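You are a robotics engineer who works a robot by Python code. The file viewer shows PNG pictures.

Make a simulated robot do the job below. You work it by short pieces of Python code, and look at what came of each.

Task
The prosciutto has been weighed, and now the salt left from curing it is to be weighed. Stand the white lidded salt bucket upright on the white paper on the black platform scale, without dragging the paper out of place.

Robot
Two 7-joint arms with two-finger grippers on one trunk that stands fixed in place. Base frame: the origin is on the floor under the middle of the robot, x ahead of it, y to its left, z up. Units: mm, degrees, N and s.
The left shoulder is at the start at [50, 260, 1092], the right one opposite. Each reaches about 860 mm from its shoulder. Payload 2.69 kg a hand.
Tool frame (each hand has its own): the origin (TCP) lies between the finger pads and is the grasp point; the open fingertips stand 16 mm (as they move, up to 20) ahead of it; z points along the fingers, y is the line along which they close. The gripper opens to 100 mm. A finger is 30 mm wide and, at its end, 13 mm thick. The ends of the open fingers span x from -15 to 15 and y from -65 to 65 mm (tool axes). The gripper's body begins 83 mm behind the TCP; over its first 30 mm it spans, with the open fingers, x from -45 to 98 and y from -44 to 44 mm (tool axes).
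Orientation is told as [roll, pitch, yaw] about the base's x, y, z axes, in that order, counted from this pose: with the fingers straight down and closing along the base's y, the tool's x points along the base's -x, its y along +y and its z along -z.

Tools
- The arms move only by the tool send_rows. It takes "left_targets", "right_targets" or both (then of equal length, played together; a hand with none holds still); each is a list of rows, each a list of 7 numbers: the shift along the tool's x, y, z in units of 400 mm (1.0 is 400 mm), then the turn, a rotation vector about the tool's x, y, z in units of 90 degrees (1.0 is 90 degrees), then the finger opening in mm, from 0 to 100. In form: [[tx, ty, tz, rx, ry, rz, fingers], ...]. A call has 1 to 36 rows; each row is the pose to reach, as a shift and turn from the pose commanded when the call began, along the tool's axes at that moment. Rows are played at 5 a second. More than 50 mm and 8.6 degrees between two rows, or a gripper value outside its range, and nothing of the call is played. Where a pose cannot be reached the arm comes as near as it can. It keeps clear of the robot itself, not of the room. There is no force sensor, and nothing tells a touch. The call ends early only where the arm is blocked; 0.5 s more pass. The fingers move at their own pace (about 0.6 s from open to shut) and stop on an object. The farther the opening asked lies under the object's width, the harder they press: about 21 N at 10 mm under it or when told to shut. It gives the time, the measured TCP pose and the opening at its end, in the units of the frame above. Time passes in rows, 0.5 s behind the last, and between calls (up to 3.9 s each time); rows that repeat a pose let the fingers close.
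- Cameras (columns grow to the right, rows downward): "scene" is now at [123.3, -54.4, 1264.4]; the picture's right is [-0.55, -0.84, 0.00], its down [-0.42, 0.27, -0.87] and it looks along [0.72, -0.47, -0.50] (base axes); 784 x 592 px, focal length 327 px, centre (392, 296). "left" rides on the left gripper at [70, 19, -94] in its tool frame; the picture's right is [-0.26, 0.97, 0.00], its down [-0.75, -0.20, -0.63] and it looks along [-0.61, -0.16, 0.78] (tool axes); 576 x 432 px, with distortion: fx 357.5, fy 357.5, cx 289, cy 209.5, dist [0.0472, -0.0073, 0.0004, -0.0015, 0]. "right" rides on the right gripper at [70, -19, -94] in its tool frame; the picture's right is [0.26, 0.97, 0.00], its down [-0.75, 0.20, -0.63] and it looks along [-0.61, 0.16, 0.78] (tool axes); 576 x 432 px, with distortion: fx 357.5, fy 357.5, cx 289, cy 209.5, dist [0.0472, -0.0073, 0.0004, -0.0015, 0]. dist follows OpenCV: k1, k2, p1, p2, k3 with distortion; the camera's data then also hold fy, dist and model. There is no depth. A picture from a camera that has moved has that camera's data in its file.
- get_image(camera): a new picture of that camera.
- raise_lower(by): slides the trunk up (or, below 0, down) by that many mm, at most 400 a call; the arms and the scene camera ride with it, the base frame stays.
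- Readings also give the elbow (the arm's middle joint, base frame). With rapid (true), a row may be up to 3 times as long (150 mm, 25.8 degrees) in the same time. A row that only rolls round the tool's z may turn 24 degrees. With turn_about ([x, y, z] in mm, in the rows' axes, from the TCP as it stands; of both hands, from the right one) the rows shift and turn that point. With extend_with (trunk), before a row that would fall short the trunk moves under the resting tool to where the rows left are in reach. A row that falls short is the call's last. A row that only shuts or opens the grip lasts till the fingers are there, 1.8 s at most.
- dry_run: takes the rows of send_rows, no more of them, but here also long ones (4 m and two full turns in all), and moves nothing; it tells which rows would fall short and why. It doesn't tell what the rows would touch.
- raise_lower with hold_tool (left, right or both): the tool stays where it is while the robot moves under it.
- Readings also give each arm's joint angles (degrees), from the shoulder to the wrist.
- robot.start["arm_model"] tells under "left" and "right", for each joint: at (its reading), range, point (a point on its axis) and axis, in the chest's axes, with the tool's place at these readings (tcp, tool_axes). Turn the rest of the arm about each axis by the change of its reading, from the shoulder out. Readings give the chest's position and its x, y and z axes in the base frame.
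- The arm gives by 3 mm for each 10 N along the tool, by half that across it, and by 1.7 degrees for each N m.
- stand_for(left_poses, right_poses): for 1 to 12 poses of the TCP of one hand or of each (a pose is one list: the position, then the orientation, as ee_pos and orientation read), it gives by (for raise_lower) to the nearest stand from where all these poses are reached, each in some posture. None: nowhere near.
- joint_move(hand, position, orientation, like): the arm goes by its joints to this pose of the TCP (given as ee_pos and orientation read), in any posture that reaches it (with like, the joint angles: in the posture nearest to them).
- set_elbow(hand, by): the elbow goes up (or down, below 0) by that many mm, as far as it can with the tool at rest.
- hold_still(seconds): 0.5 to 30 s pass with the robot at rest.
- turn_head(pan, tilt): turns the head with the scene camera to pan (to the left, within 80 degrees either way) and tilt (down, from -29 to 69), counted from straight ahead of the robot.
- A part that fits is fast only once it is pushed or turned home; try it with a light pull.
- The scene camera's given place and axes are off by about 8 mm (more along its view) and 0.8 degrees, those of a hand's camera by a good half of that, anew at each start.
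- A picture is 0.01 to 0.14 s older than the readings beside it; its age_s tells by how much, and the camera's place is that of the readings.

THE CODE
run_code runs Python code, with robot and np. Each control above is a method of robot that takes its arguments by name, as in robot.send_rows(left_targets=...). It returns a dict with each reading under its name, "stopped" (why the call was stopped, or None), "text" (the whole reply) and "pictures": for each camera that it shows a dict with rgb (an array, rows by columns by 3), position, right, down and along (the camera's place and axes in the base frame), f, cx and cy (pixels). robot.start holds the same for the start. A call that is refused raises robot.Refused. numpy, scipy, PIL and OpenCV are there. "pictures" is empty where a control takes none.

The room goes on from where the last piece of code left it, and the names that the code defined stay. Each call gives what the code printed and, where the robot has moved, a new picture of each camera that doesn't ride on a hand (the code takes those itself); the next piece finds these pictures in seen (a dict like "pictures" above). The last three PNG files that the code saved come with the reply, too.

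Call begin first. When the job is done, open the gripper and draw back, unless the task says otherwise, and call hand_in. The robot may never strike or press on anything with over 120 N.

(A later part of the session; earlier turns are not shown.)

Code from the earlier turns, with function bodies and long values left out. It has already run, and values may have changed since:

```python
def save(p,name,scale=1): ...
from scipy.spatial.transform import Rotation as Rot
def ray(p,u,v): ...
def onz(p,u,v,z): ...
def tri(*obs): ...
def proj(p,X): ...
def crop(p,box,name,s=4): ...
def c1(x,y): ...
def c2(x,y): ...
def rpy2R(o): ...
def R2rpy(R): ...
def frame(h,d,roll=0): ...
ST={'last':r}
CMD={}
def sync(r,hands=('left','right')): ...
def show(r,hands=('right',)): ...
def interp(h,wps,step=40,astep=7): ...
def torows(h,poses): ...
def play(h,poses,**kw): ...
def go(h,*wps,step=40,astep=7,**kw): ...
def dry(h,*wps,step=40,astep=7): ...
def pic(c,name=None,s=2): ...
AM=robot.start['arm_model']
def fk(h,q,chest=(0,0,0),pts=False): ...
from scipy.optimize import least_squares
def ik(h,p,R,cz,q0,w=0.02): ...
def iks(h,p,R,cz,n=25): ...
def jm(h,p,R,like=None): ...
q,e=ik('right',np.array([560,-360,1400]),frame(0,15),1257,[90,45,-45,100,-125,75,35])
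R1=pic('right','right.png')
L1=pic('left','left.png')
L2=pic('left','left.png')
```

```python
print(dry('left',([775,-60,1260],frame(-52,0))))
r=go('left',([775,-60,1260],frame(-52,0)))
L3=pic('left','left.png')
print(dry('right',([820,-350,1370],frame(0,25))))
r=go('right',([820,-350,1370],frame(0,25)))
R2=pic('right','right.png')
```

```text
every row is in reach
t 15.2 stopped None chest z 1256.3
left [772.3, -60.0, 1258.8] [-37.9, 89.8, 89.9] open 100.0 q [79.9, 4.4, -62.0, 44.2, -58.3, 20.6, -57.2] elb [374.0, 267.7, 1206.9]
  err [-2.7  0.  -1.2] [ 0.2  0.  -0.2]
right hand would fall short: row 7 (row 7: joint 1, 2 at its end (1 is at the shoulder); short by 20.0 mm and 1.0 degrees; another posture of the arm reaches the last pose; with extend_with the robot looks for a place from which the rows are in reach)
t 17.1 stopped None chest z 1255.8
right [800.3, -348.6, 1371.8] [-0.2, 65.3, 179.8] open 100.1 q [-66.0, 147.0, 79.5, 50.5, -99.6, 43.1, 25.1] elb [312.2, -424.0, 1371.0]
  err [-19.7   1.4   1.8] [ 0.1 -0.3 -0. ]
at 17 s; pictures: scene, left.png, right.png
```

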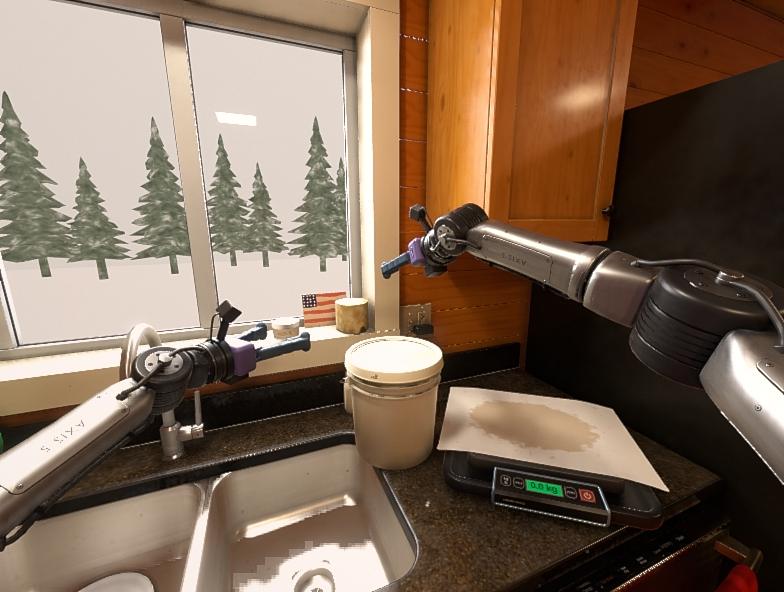

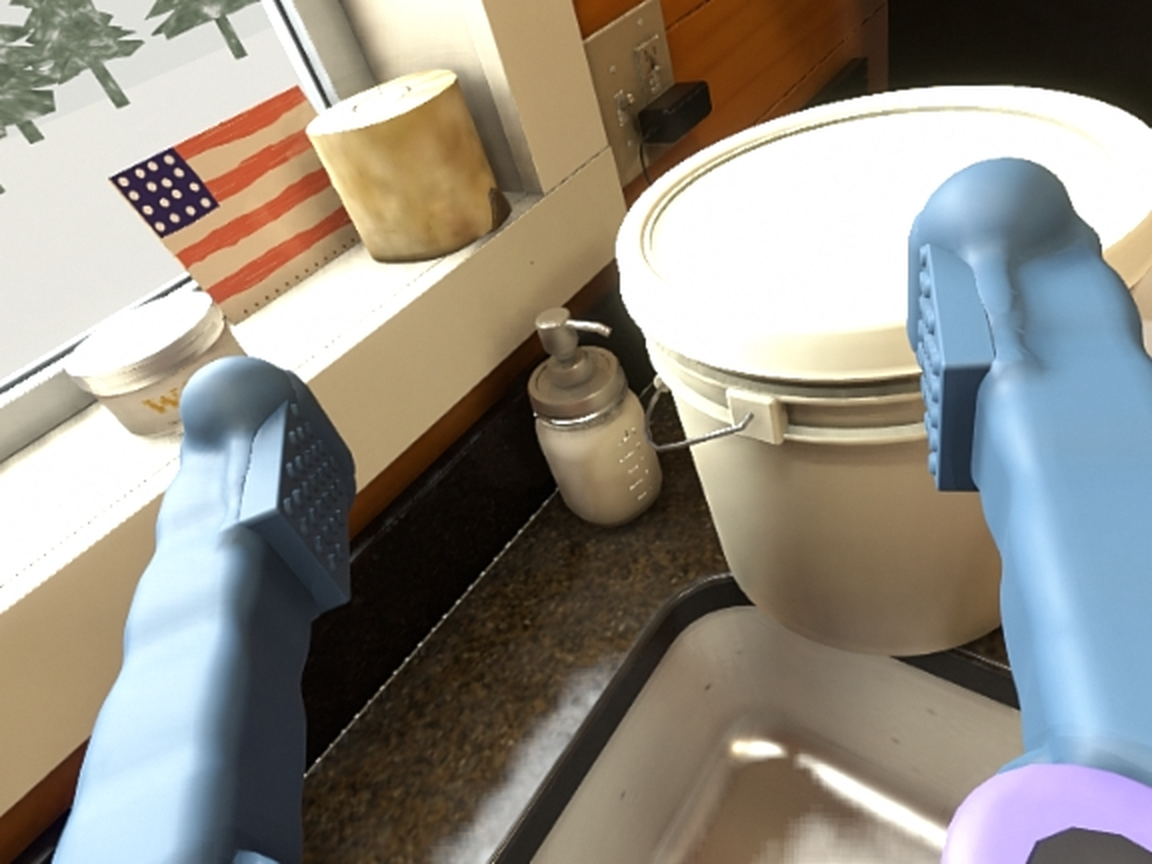

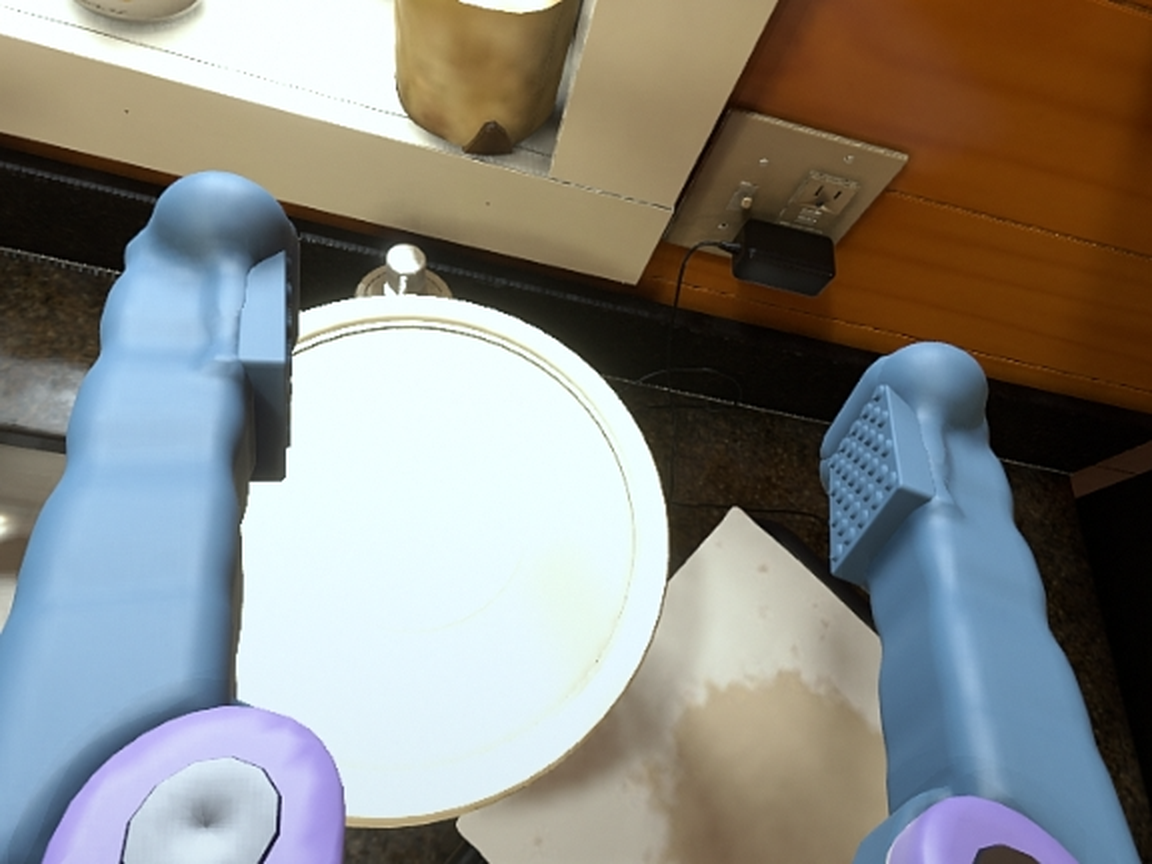

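```python
sync(ST['last'])
def h2(p,x,y): return (p,x/2-0.25,y/2-0.25)
def fitcirc(obs,x0,zfix=None):
    def f(a):
        z=a[2] if zfix is None else zfix
        return [ (np.linalg.norm(onz(*o,z)[:2]-a[:2])-a[3])*abs(ray(*o)[1][2])**0.5 for o in obs]
    s=least_squares(f,x0);return s.x.round(1),s.fun.round(1)
top=[h2(R2,*a) for a in [(300,312),(400,295),(500,312),(600,376),(650,455),(668,545)]]+[h2(R1,*a) for a in [(290,188),(350,155),(420,146),(500,160),(580,205),(620,262),(560,385),(480,404),(400,397),(330,362)]]+[h2(L2,*a) for a in [(614,305),(640,250),(720,202),(840,176),(920,181)]]+[h2(L3,*a) for a in [(616,245),(650,187),(760,124),(900,90),(1000,86),(1100,101)]]
print('top',fitcirc(top,[820,-320,1165,115]))
base=[h2(R1,*a) for a in [(340,530),(380,553),(425,560),(470,551),(505,530)]]+[h2(L2,*a) for a in [(730,590),(780,615),(840,624),(900,610),(940,577)]]+[h2(L3,*a) for a in [(760,610),(820,645),(890,656),(950,647),(995,630)]]
print('base',fitcirc(base,[820,-320,912,95]));print(fitcirc(base,[820,-320,912,95],912))
print('ear pivot',tri(h2(L1,888,41),h2(L2,724,455),h2(L3,751,417)))
print('bail bend',tri(h2(L1,830,58),h2(L2,655,475),h2(L3,660,447)))
print('bail grip',tri(h2(L1,845,19),h2(L2,647,410),h2(L3,660,383)))
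print('pump',tri(h2(R2,405,257),h2(L2,555,357),h2(L3,553,317)))
print('pump tip',tri(h2(L2,603,371),h2(L3,609,333)))
print('paper c1',tri(h2(R1,474,572),h2(R2,457,823),c1(715,792),c2(702,891)))
print('paper c4',tri(h2(R1,688,383),h2(R2,735,506),c1(792,523),c2(782,523)))
print('sill corner',tri(h2(R1,601,208),h2(R2,636,284),h2(L2,613,276)))
print('dot',tri(h2(R1,490,135),h2(R2,487,203),h2(L2,533,307),h2(L3,532,262)))
crop(L3,(290,140,470,260),'c1.png',7)
```

```text
top (array([ 836.2, -320.7, 1169.7,  114.1]), array([ 2.2,  2.5,  2.7,  2.3,  0.5, -0.8, -0.6, -0.6, -0.1,  0.6,  0.8,
       -0.2, -2. , -1.1,  1.1, -0.5, -1.5, -2.6, -4.5, -1.5,  1. , -0.5,
       -3.5, -2. ,  1.1,  1.8,  3.1]))
base (array([ 830.5, -315.8,  931.3,   98.1]), array([-5.1, -3.8, -2.2, -0.5,  2. , -0.5, -1. ,  1.3,  3. ,  3.3, -1. ,
        0.8,  1. ,  0.7,  2.3]))
(array([ 831.8, -319.5,  912. ,   92.2]), array([-2.2, -4.1, -4.2, -2.3,  2.1,  1.3, -1.9, -0.2,  3.1,  6.5,  0.2,
       -0.5, -0.8,  0.1,  3.6]))
ear pivot (array([ 817.3, -181.3, 1144.5]), [1.1, 0.9, 1.8])
bail bend (array([ 860.8, -173.2, 1119.8]), [0.7, 0.9, 1.5])
bail grip (array([ 915. , -245.7, 1089.3]), [2.0, 1.6, 3.5])
pump (array([1022.6, -277. , 1092.7]), [5.4, 2.9, 2.5])
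pump tip (array([ 975.7, -279.4, 1085.3]), [0.1, 0.1])
paper c1 (array([ 717.3, -381.6,  960.3]), [5.1, 3.7, 4.3, 4.5])
paper c4 (array([ 957.5, -564.9,  962.7]), [5.1, 6.2, 5.1, 6.1])
sill corner (array([1075.1, -435.5, 1058.9]), [0.8, 3.2, 3.9])
dot (array([1072.4, -318.8, 1105.1]), [1.5, 4.0, 3.4, 2.1])
at 17 s; pictures: c1.png
```

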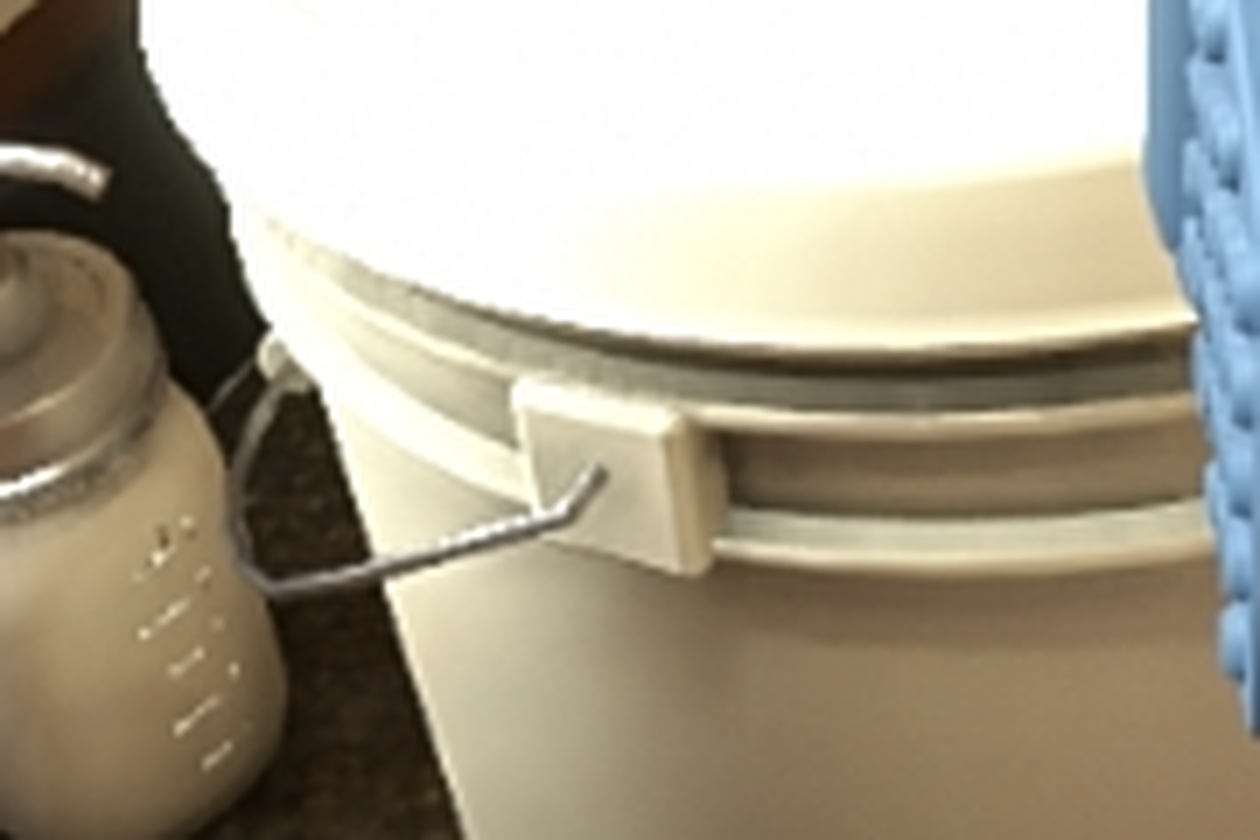

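```python
r=go('right',([560,-440,1350],frame(0,10)))
R3=pic('right','right.png')
r=robot.set_elbow(hand='right',by=-200);sync(r,('right',));show(r)
```

```text
t 19.0 stopped None chest z 1255.7
right [565.5, -439.9, 1347.7] [-0.3, 80.3, 179.6] open 100.1 q [-36.7, 96.5, 56.7, 115.3, -129.9, 40.4, 51.9] elb [91.5, -587.8, 1291.9]
  err [ 5.5  0.1 -2.3] [ 0.1 -0.3 -0.1]
t 20.2 stopped None chest z 1252.2
right [565.3, -440.2, 1347.9] [-0.8, 80.2, 179.4] open 100.1 q [-54.8, 95.9, 76.8, 114.9, -128.6, 42.5, 49.0] elb [97.0, -586.0, 1280.8]
at 20 s; pictures: scene, right.png
```

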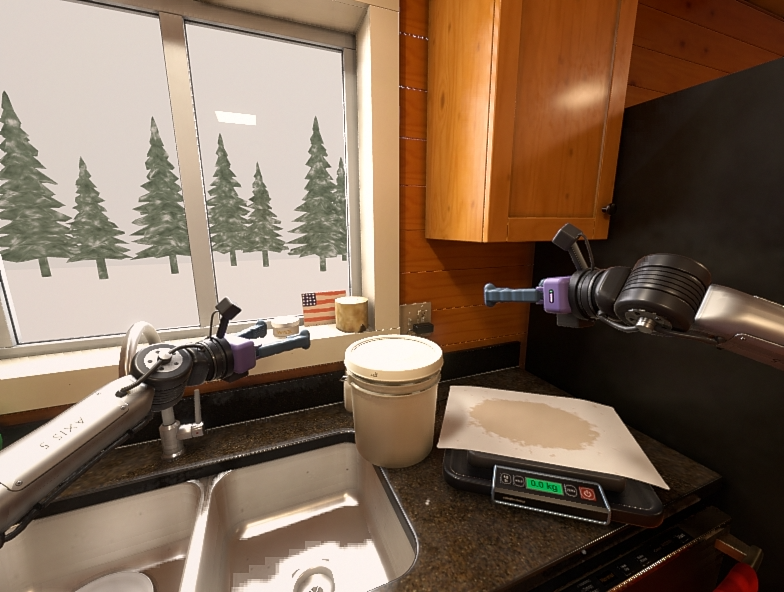

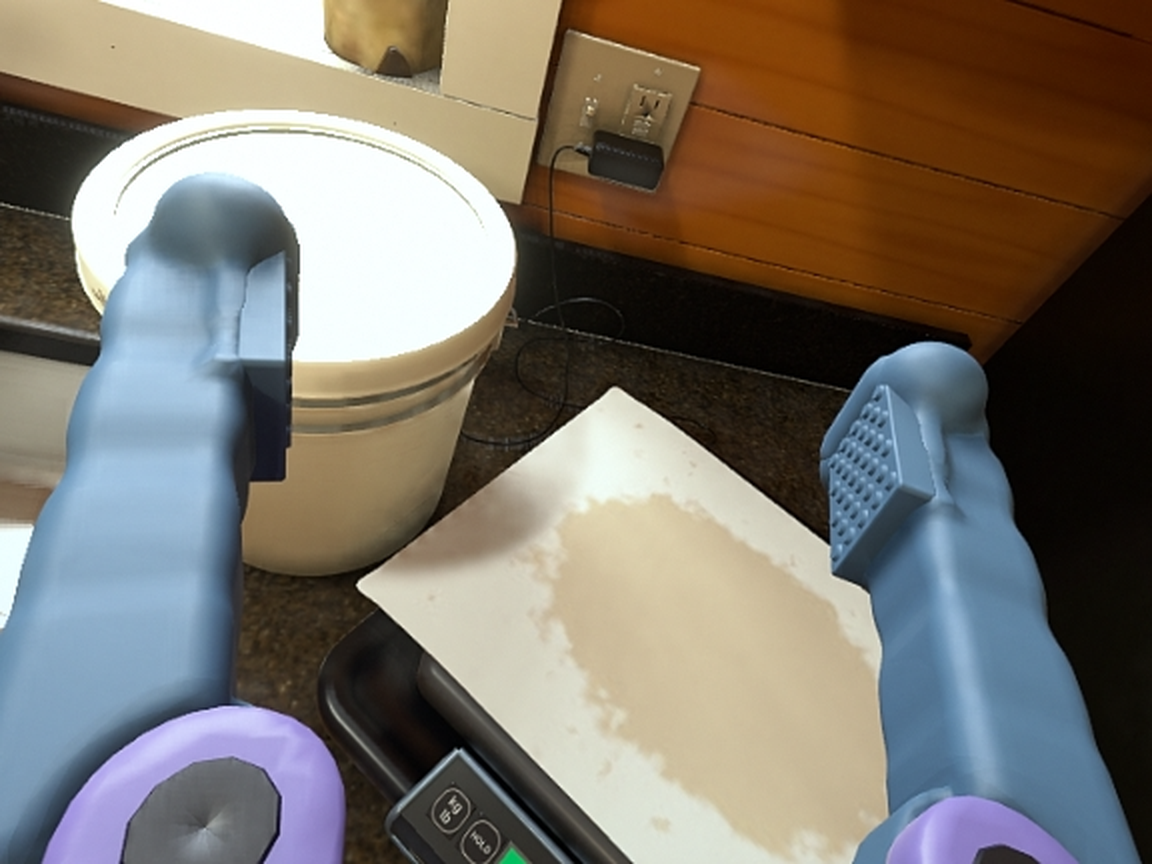

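```python
q,e=ik('right',np.array([600,-440,1340]),frame(0,10),1252,[80,60,-55,110,-130,55,45]);print(q,e)
q0=np.array(ST['last']['right_joint angles'])
for s in np.linspace(0,1,8):
    a,B,P=fk('right',q0+(q-q0)*s,np.array([0,0,1252]),True);print(a.round(),P[3].round())
r=jm('right',[600,-440,1340],frame(0,10),q)
```

```text
[  77.6   77.1  -53.6  108.8 -131.    46.1   42.3] 0.0
[ 564. -440. 1348.] [  96. -586. 1279.]
[ 555. -477. 1349.] [  79. -589. 1274.]
[ 549. -504. 1343.] [  69. -590. 1263.]
[ 549. -518. 1333.] [  69. -590. 1247.]
[ 556. -516. 1325.] [  78. -589. 1234.]
[ 570. -499. 1322.] [  96. -586. 1227.]
[ 586. -472. 1327.] [ 118. -583. 1230.]
[ 600. -441. 1340.] [ 140. -578. 1244.]
t 25.0 stopped None chest z 1233.3
right [599.7, -440.2, 1340.5] [0.6, 79.8, -179.5] open 100.1 q [-65.3, 101.8, 87.3, 107.4, -127.6, 42.2, 46.7] elb [129.7, -578.1, 1268.7]
at 25 s; pictures: scene
```

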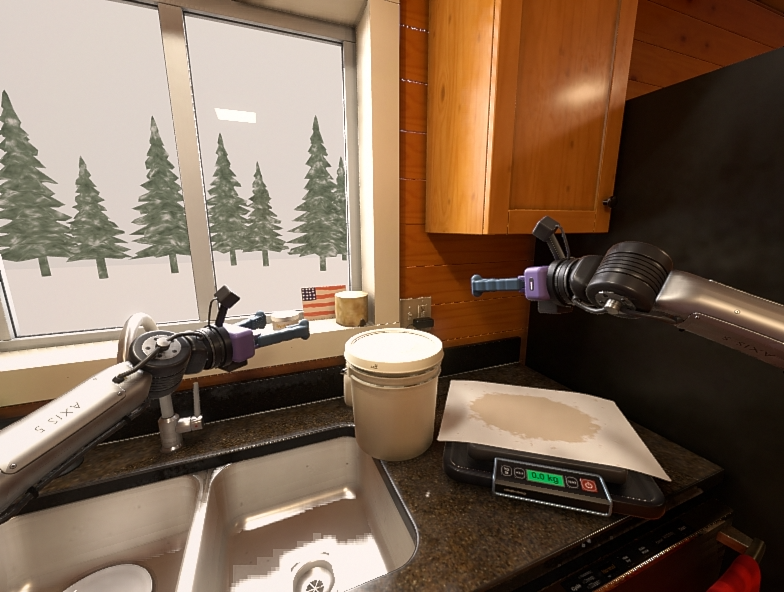

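```python
print(r['text'])
import inspect
try: print(inspect.signature(robot.joint_move))
except Exception as e: print(e)
for p,R in [([600,-400,1230],frame(0,0)),([700,-400,1300],frame(0,0))]:
    print(p)
    for x in iks('right',p,R,1233,14): print(x)
```

```text
clock: 25.0
left_ee_pos: [772.0, -59.8, 1258.9]
left_orientation: [-35.1, 89.7, 92.7]
left_opening: 100.0
left_joint angles: [83.4, 5.0, -65.7, 44.1, -56.0, 20.1, -54.5]
left_elbow: [381.1, 268.1, 1201.4]
right_ee_pos: [599.7, -440.2, 1340.5]
right_orientation: [0.6, 79.8, -179.5]
right_opening: 100.1
right_joint angles: [-65.3, 101.8, 87.3, 107.4, -127.6, 42.2, 46.7]
right_elbow: [129.7, -578.1, 1268.7]
trunk travel left (down, up): [-310.0, 12.0]
chest position: [0.7, 0.1, 1233.3]
chest axes: [[1.0, 0.0, -0.0001], [0.0, 1.0, -0.0001], [0.0001, 0.0001, 1.0]]
head pan, tilt: [-22.1, 12.0]
(**given)
[600, -400, 1230]
(27, [108.0, 79.0, -110.0, 117.0, -3.0, -38.0, -84.0], [131.0, -580.0, 1251.0])
(21, [-26.0, 126.0, 7.0, 117.0, -20.0, -45.0, -38.0], [155.0, -525.0, 1401.0])
(4, [48.0, -19.0, 44.0, 117.0, 17.0, -76.0, 131.0], [296.0, -167.0, 1033.0])
(2, [51.0, -21.0, 47.0, 117.0, 16.0, -76.0, 128.0], [302.0, -154.0, 1047.0])
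(0, [139.0, 72.0, -147.0, 117.0, -10.0, -39.0, -67.0], [135.0, -571.0, 1305.0])
(0, [53.0, -23.0, 49.0, 117.0, 15.0, -77.0, 125.0], [306.0, -145.0, 1058.0])
(0, [53.0, -23.0, 49.0, 117.0, 15.0, -77.0, 125.0], [306.0, -145.0, 1058.0])
(0, [51.0, -21.0, 46.0, 117.0, -164.0, 76.0, -52.0], [301.0, -156.0, 1045.0])
(0, [28.0, 61.0, -14.0, 117.0, -164.0, 42.0, 49.0], [143.0, -547.0, 1097.0])
(0, [-26.0, 147.0, -7.0, 117.0, -25.0, -53.0, -12.0], [189.0, -442.0, 1472.0])
[700, -400, 1300]
(42, [69.0, 58.0, -49.0, 94.0, 24.0, -38.0, -130.0], [230.0, -532.0, 1177.0])
(32, [61.0, 53.0, -36.0, 94.0, 25.0, -40.0, -140.0], [239.0, -517.0, 1147.0])
(19, [-43.0, 128.0, 34.0, 94.0, -3.0, -29.0, -57.0], [205.0, -514.0, 1376.0])
(8, [66.0, 57.0, -45.0, 94.0, -156.0, 38.0, 47.0], [232.0, -528.0, 1168.0])
(6, [-34.0, 141.0, 14.0, 94.0, -16.0, -32.0, -27.0], [212.0, -464.0, 1436.0])
(1, [74.0, -22.0, 56.0, 94.0, 2.0, -67.0, 120.0], [353.0, -152.0, 1155.0])
(1, [50.0, 16.0, 9.0, 94.0, 21.0, -57.0, 171.0], [306.0, -353.0, 1046.0])
(0, [122.0, -23.0, 122.0, 94.0, 161.0, 60.0, -110.0], [319.0, -147.0, 1388.0])
(0, [122.0, -23.0, 121.0, 94.0, -19.0, -60.0, 70.0], [319.0, -147.0, 1388.0])
(0, [100.0, 64.0, -92.0, 94.0, -164.0, 32.0, 77.0], [212.0, -547.0, 1260.0])
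(0, [75.0, -23.0, 58.0, 94.0, 1.0, -67.0, 118.0], [353.0, -147.0, 1164.0])
(0, [-33.0, 147.0, 8.0, 94.0, 161.0, 33.0, 164.0], [217.0, -438.0, 1456.0])
at 25 s; pictures: none, as the robot has not moved
```

```python
sync(ST['last'])
r=go('left',([640,90,1380],frame(-50,0)))
p=np.array([720,-300,1290]);R=frame(0,0,-30)
q,e=ik('right',p,R,1233,[75,40,-45,80,-60,20,-20]);print(q,e)
q0=np.array(ST['last']['right_joint angles'])
for s in np.linspace(0,1,8):
    a,B,P=fk('right',q0+(q-q0)*s,np.array([0,0,1233]),True);print(a.round(),P[3].round())
for x in iks('right',p,R,1233,14): print(x)
```

```text
t 26.7 stopped None chest z 1233.3
left [639.2, 91.4, 1383.2] [72.3, 89.7, -157.3] open 100.0 q [115.8, 43.0, -100.8, 91.9, -58.7, 6.7, -12.0] elb [283.9, 469.3, 1341.4]
  err [-0.8  1.4  3.2] [-0.1  0.3  0.4]
[  72.3   46.1  -53.5   94.2 -164.    46.9   24.3] 6.7
[ 600. -440. 1339.] [ 129. -579. 1268.]
[ 571. -545. 1336.] [  84. -588. 1256.]
[ 544. -622. 1303.] [  58. -590. 1219.]
[ 544. -650. 1251.] [  61. -585. 1171.]
[ 579. -622. 1206.] [  95. -571. 1130.]
[ 638. -543. 1194.] [ 153. -549. 1110.]
[ 692. -428. 1227.] [ 221. -521. 1123.]
[ 720. -301. 1291.] [ 283. -487. 1171.]
(49, [103.0, 51.0, -98.0, 95.0, 10.0, -43.0, -122.0], [268.0, -504.0, 1279.0])
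(42, [94.0, 51.0, -86.0, 95.0, 10.0, -44.0, -130.0], [272.0, -505.0, 1251.0])
(25, [120.0, 47.0, -122.0, 95.0, 7.0, -41.0, -104.0], [262.0, -489.0, 1342.0])
(12, [51.0, 14.0, -7.0, 95.0, 8.0, -54.0, 160.0], [311.0, -340.0, 1046.0])
(0, [59.0, -23.0, 32.0, 95.0, -1.0, -57.0, 112.0], [323.0, -141.0, 1089.0])
(0, [-43.0, 147.0, 29.0, 95.0, 2.0, -40.0, -74.0], [256.0, -432.0, 1426.0])
(0, [-43.0, 147.0, 29.0, 95.0, 2.0, -40.0, -74.0], [256.0, -432.0, 1426.0])
(0, [-43.0, 147.0, 29.0, 95.0, 2.0, -40.0, -74.0], [256.0, -432.0, 1426.0])
at 27 s; pictures: scene
```

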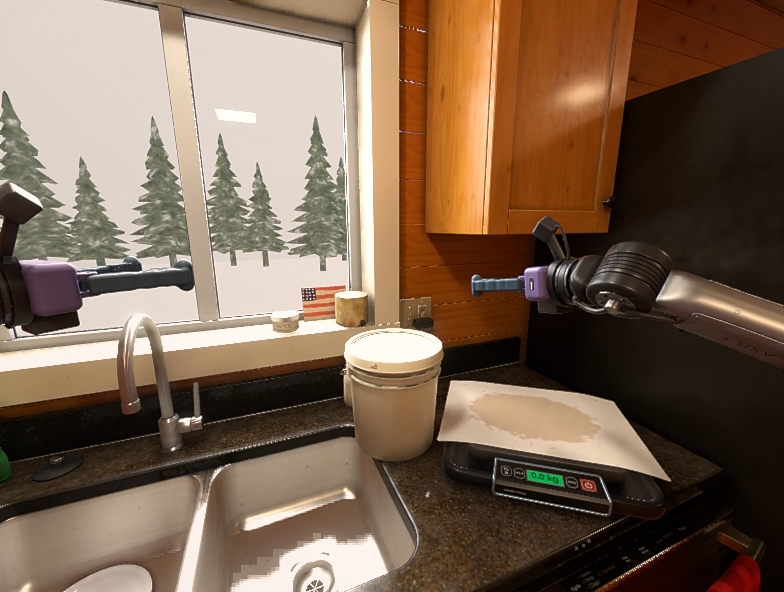

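```python
def sweep(p,R,cz,h='right'):
    out=[]
    for q3 in (-90,-60,-30,0,30):
        for w in ([0,-40,-120],[0,-40,120],[-150,40,0],[150,40,0]):
            rg=np.array(AM[h]['range'],float).copy();rg[4]=[-200,200];rg[6]=[-200,200]
            def f(x):
                q=np.r_[x[:2],q3,x[2:]]
                a,B=fk(h,q,np.array([0,0,cz]))
                return np.r_[a-p,np.degrees(Rot.from_matrix(B@R.T).as_rotvec())*3]
            s=least_squares(f,[70,20,50]+w)
            q=np.r_[s.x[:2],q3,s.x[2:]];q=(q+180)%360-180
            if np.linalg.norm(s.fun)<1 and q[3]>0 and not any(np.abs(q-o).max()<2 for o in out):
                out.append(q);print('  ',q.round(),fk(h,q,np.array([0,0,cz]),True)[2][3].round())
for p,R in [([845,-180,1100],frame(-20,0,-90)),([820,-215,1190],frame(-25,0,-20)),([830,-320,1260],frame(9,0,90))]:
    print(p);sweep(np.array(p),R,1130)
```

```text
[845, -180, 1100]
   [  87.    7.  -90.   42.   -3.  -55. -177.] [ 380. -278. 1114.]
   [ 87.   7. -90.  42. 177.  55.   3.] [ 380. -278. 1114.]
   [ 77.   4. -60.  42. -24. -53. 170.] [ 374. -265. 1064.]
   [ 77.   4. -60.  42. 156.  53. -10.] [ 374. -265. 1064.]
   [ 69.  -4. -30.  42. -46. -46. 157.] [ 363. -227. 1028.]
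   [ 69.  -4. -30.  42. 134.  46. -23.] [ 363. -227. 1028.]
   [ 66. -15.   0.  42. -69. -36. 148.] [ 349. -175. 1018.]
   [ 66. -15.   0.  42. 111.  36. -32.] [ 349. -175. 1018.]
   [ 69. -25.  30.  42. -96. -25. 145.] [ 339. -128. 1037.]
   [ 69. -25.  30.  42.  84.  25. -35.] [ 338. -128. 1037.]
[820, -215, 1190]
   [  96.   13.  -90.   52.    6.  -64. -115.] [ 374. -314. 1163.]
   [  96.   13.  -90.   52. -174.   64.   65.] [ 374. -314. 1163.]
   [  83.   10.  -60.   52.  -15.  -63. -130.] [ 377. -298. 1100.]
   [ 83.  10. -60.  52. 165.  63.  50.] [ 377. -298. 1100.]
   [  73.   -0.  -30.   52.  -36.  -57. -145.] [ 371. -249. 1052.]
   [ 73.  -0. -30.  52. 144.  57.  35.] [ 371. -249. 1052.]
   [  70.  -14.    0.   52.  -59.  -46. -157.] [ 357. -180. 1037.]
   [ 70. -14.   0.  52. 121.  46.  23.] [ 357. -180. 1037.]
   [  73.  -27.   30.   52.  -81.  -33. -165.] [ 341. -119. 1061.]
   [ 73. -27.  30.  52.  99.  33.  15.] [ 341. -119. 1061.]
[830, -320, 1260]
   [103.  35. -90.  53.  55. -15. -52.] [ 325. -433. 1192.]
   [ 103.   35.  -90.   53. -125.   15.  128.] [ 325. -433. 1192.]
   [ 90.  32. -60.  53.  51. -25. -72.] [ 339. -421. 1139.]
   [  90.   32.  -60.   53. -129.   25.  108.] [ 339. -421. 1139.]
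   [ 80.  23. -30.  53.  42. -34. -90.] [ 355. -382. 1093.]
   [  80.   23.  -30.   53. -138.   34.   90.] [ 355. -382. 1093.]
   [  76.   10.    0.   53.   28.  -42. -109.] [ 370. -316. 1072.]
   [  76.   10.    0.   53. -152.   42.   71.] [ 370. -316. 1072.]
   [  80.   -4.   30.   53.   12.  -48. -129.] [ 378. -246. 1090.]
   [  80.   -4.   30.   53. -168.   48.   51.] [ 378. -245. 1089.]
at 27 s; pictures: none, as the robot has not moved
```

```python
p=np.array([640,-230,1300]);R=frame(-5,-25,-90)
q,e=ik('right',p,R,1233,[45,5,-20,100,140,30,-20]);print(q,e)
q0=np.array(ST['last']['right_joint angles'])
for s in np.linspace(0,1,8):
    a,B,P=fk('right',q0+(q-q0)*s,np.array([0,0,1233]),True);print(a.round(),P[3].round(),P[5].round())
```

```text
[ 39.9  20.1 -24.8 109.5 144.2  42.1 -37.7] 0.0
[ 600. -440. 1339.] [ 129. -579. 1268.] [ 398. -440. 1375.]
[ 543. -462. 1275.] [  69. -590. 1241.] [ 360. -511. 1352.]
[ 490. -438. 1263.] [  31. -587. 1186.] [ 329. -559. 1300.]
[ 450. -426. 1303.] [  24. -568. 1116.] [ 322. -571. 1233.]
[ 436. -460. 1340.] [  52. -535. 1050.] [ 349. -537. 1171.]
[ 476. -491. 1328.] [ 110. -489. 1002.] [ 397. -459. 1141.]
[ 572. -428. 1294.] [ 187. -431.  985.] [ 443. -346. 1158.]
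[ 640. -230. 1301.] [ 265. -366. 1005.] [ 455. -214. 1214.]
at 27 s; pictures: none, as the robot has not moved
```

```python
try:
    r=jm('right',p,R,q);print(r['text'])
except robot.Refused as e: print('refused',e)
```

```text
refused it found no way there; nothing moved
at 27 s; pictures: scene
```

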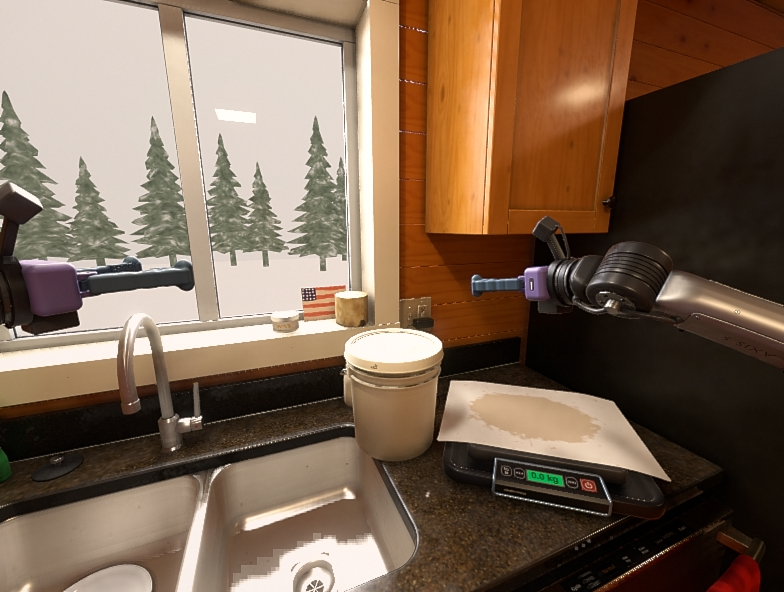

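```python
def jq(h,q):
    cz=ST['last']['chest position'][2]
    a,B=fk(h,q,np.array([0,0,cz]));print('target',a.round(),R2rpy(B).round())
    try: return jm(h,a,B,q)
    except robot.Refused as e: print('refused',e)
qm=q0+(q-q0)*0.55;print(qm.round())
r=jq('right',qm)
```

```text
[ -7.  57.  26. 109.  22.  42.   0.]
target [ 435. -453. 1337.] [-143.  -15.  154.]
refused it found no way there; nothing moved
at 27 s; pictures: scene
```

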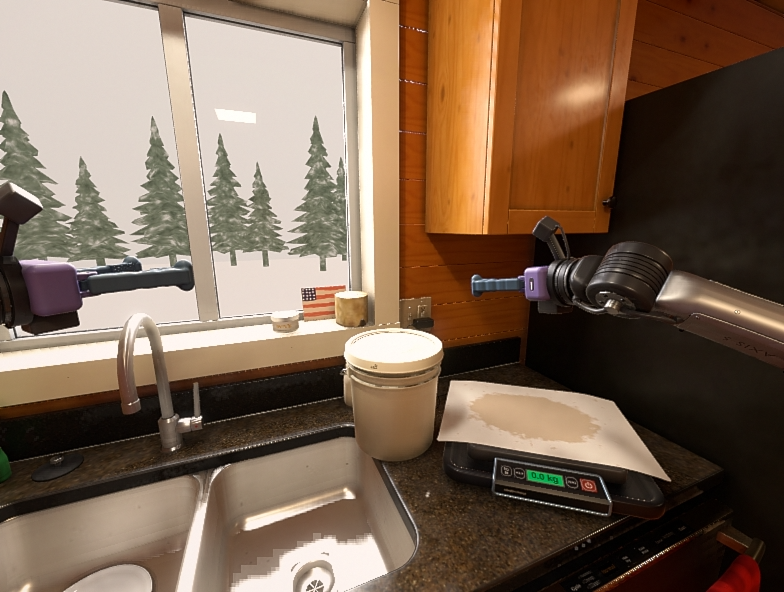

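```python
sync(ST['last'])
def jpath(h,qs,cz,n=200,step=35,astep=7):
    out=[];last=CMD[h]
    for a,b in zip(qs[:-1],qs[1:]):
        for s in np.linspace(0,1,n):
            p,R=fk(h,np.array(a)+(np.array(b)-np.array(a))*s,np.array([0,0,cz]))
            if np.linalg.norm(p-last[0])>step or np.degrees(Rot.from_matrix(last[1].T@R).magnitude())>astep:
                out.append((p,R,last[2]));last=out[-1]
    out.append((p,R,last[2]))
    return out
ps=jpath('right',[q0,qm],1233);print(len(ps))
print(robot.dry_run(right_targets=torows('right',ps[:36]))['text'])
r=play('right',ps)
```

```text
20
every row is in reach
t 31.0 stopped None chest z 1234.8
right [434.9, -452.7, 1335.9] [-143.1, -15.0, 153.7] open 100.1 q [-6.6, 55.5, 25.6, 108.4, 19.5, 42.0, 2.1] elb [43.8, -536.2, 1055.8]
  err [-0.5  0.1 -1.1] [0.2 0.  0. ]
at 31 s; pictures: scene
```

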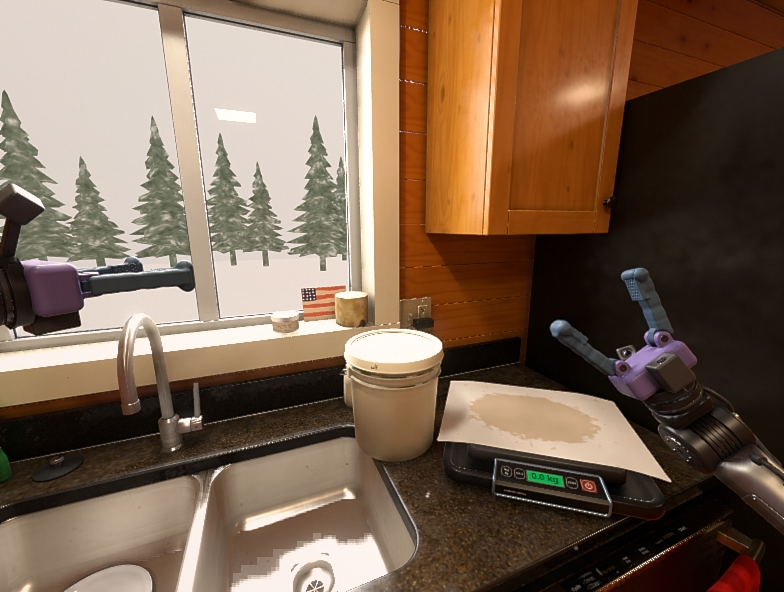

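```python
ps=jpath('right',[ST['last']['right_joint angles'],q],1234);print(len(ps))
print(robot.dry_run(right_targets=torows('right',ps[:36]))['text'])
r=play('right',ps)
R4=pic('right','right.png')
L4=pic('left','left.png')
```

```text
20
every row is in reach
t 36.0 stopped None chest z 1234.3
right [641.0, -230.0, 1300.2] [115.3, 0.1, -94.9] open 100.1 q [38.7, 17.9, -22.6, 109.2, 144.3, 40.1, -40.0] elb [263.0, -351.5, 998.5]
  err [ 1.2 -0.  -1.4] [ 0.2 -0.2  0.1]
at 36 s; pictures: scene, right.png, left.png
```

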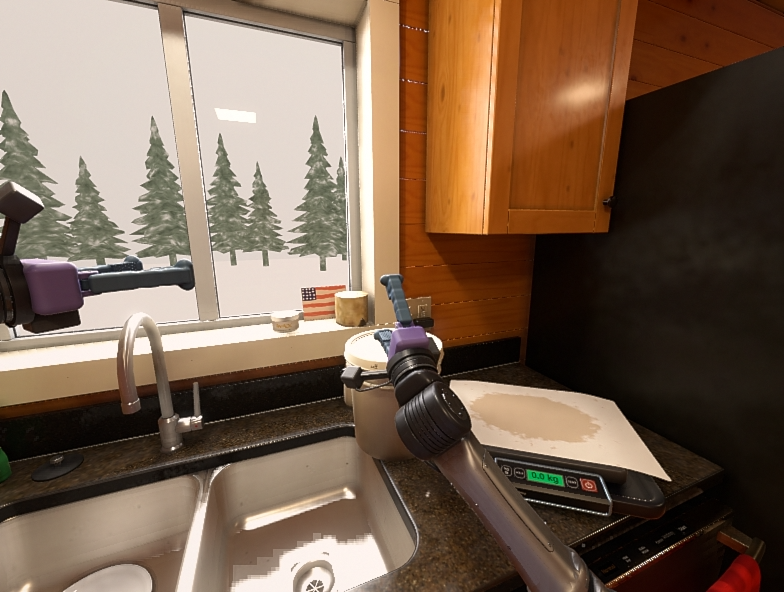

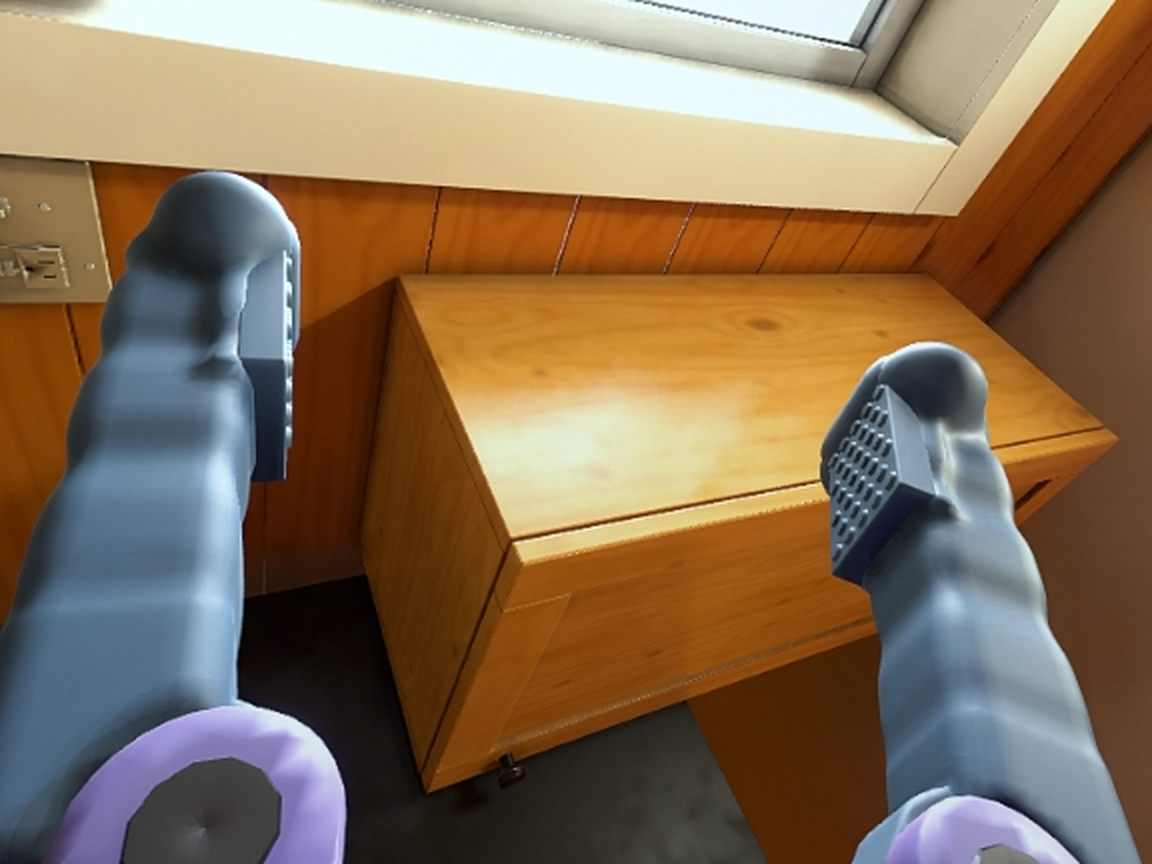

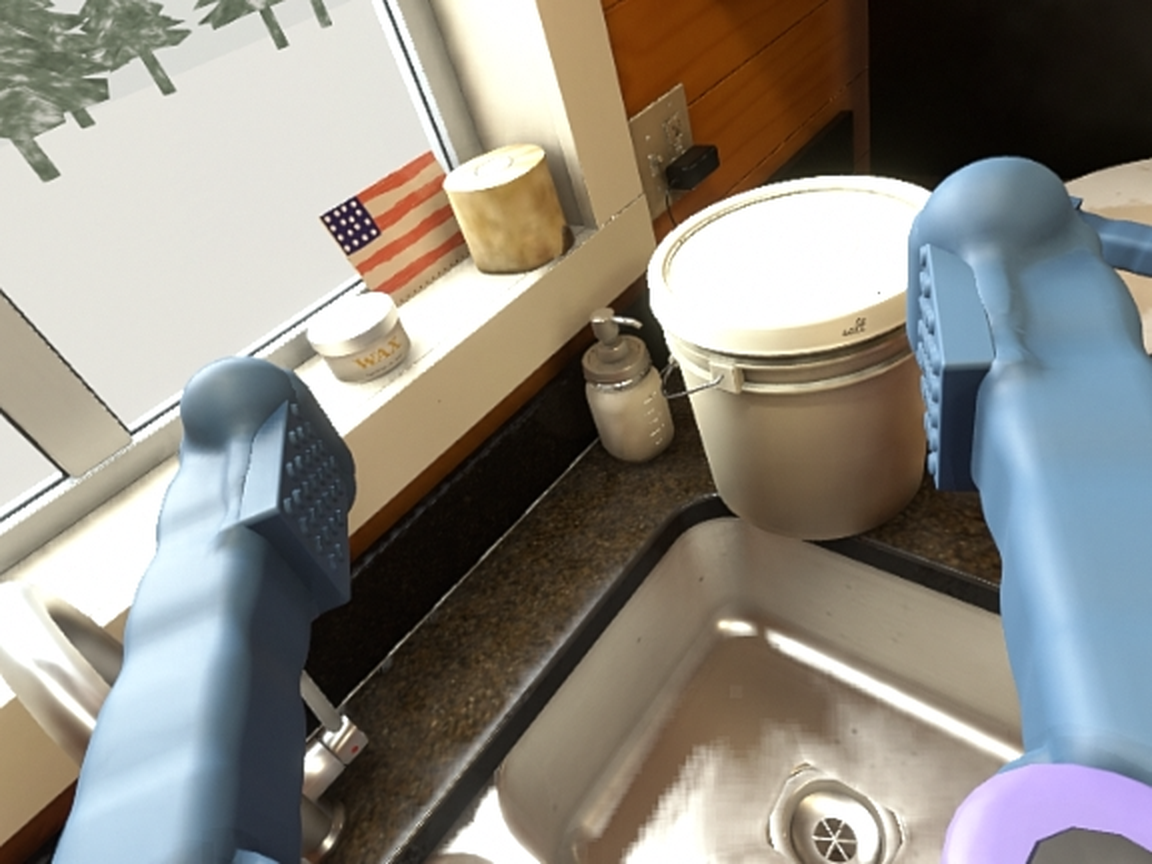

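```python
wps=[([700,-140,1260],frame(-10,0,-90)),([800,-110,1160],frame(-8,0,-90))]
print(dry('right',*wps))
r=go('right',*wps)
R5=pic('right','right.png')
L5=pic('left','left.png')
```

```text
every row is in reach
t 38.1 stopped None chest z 1234.3
right [798.2, -108.4, 1162.8] [90.1, -0.1, -98.0] open 100.1 q [55.4, -3.2, -31.2, 61.8, 139.5, 43.8, -32.0] elb [332.4, -228.0, 1060.2]
  err [-1.8  1.6  2.8] [-0.1 -0.1  0. ]
at 38 s; pictures: scene, right.png, left.png
```

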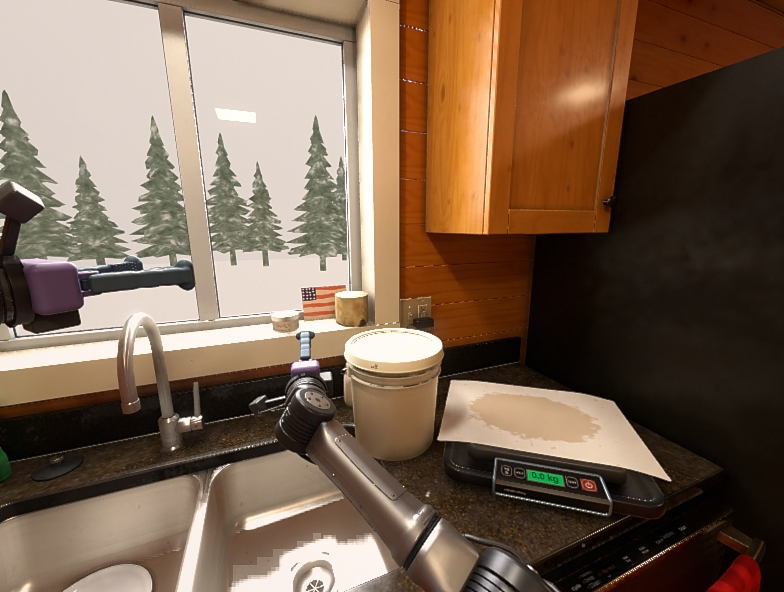

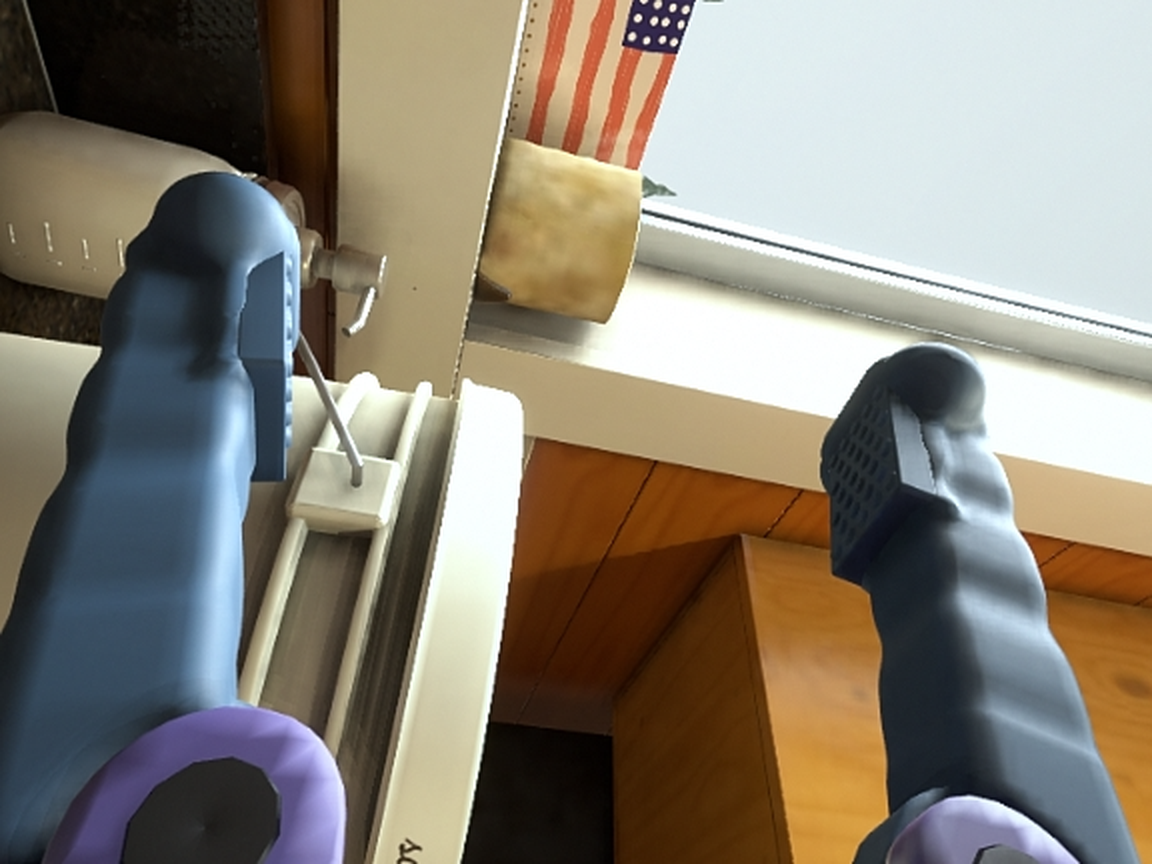

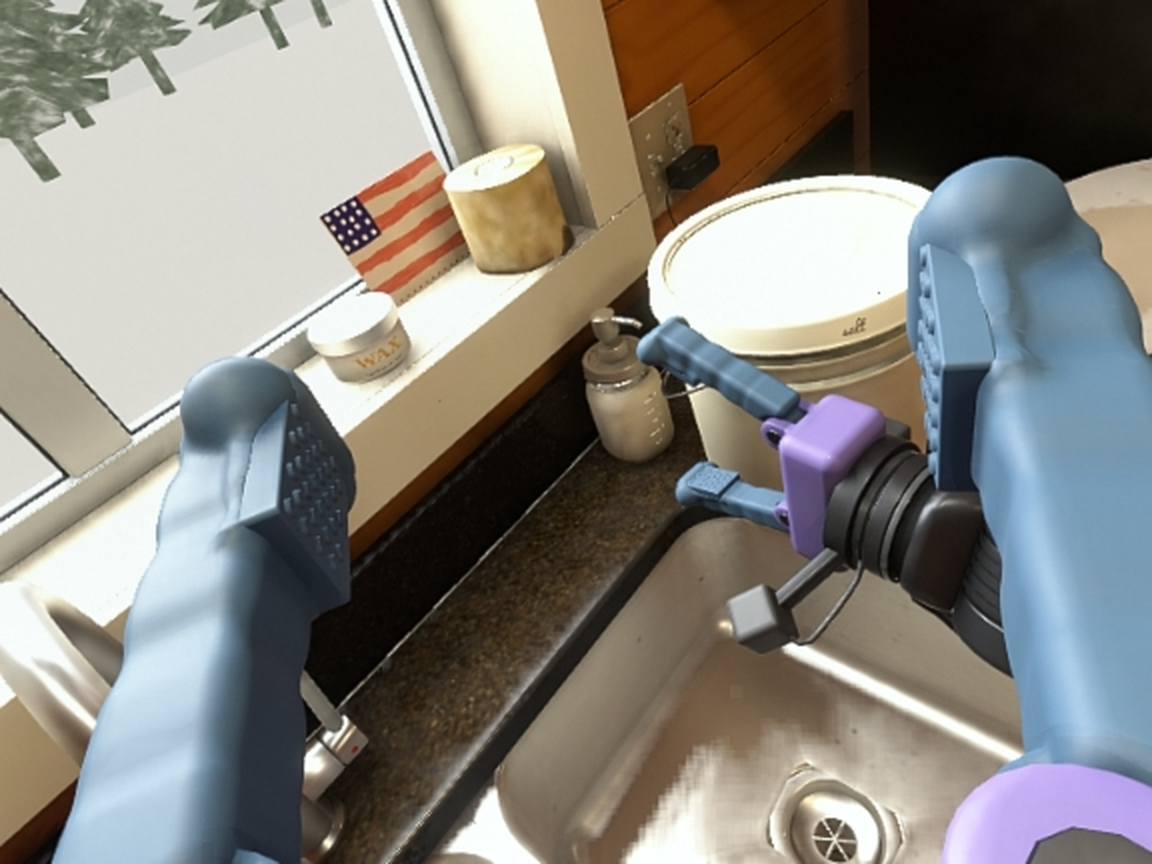

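```python
r=robot.raise_lower(by=-80,hold_tool='both');show(r,('left','right'));sync(r)
wps=[([845,-125,1100],frame(-10,0,-90))]
print(dry('right',*wps))
r=go('right',*wps)
R6=pic('right','right.png')
r=go('right',([770,-160,1100],frame(-5,0,-90)))
R7=pic('right','right2.png')
```

```text
t 39.9 stopped None chest z 1155.2
left [638.7, 90.5, 1384.7] [69.3, 89.8, -160.3] open 100.0 q [120.5, 39.3, -95.8, 83.4, -54.8, 16.5, -12.2] elb [282.3, 452.8, 1291.1]
right [798.0, -109.4, 1164.3] [90.1, -0.1, -97.9] open 100.1 q [62.7, -3.4, -30.1, 63.5, 148.7, 49.0, -41.0] elb [350.8, -228.1, 1021.1]
every row is in reach
t 41.0 stopped None chest z 1155.2
right [845.2, -124.7, 1097.4] [90.1, -0.1, -99.7] open 100.1 q [65.7, -5.9, -29.9, 42.6, 134.8, 37.3, -24.0] elb [353.6, -215.3, 1034.2]
  err [ 0.2  0.3 -2.6] [-0.1 -0.1  0.3]
t 42.1 stopped None chest z 1153.3
right [773.0, -160.3, 1100.0] [89.7, 0.0, -94.8] open 100.1 q [51.1, 6.4, -30.1, 77.0, 154.3, 45.3, -42.8] elb [313.3, -285.4, 961.8]
  err [ 3.  -0.3  0. ] [0.  0.3 0.2]
at 42 s; pictures: scene, right.png, right2.png
```

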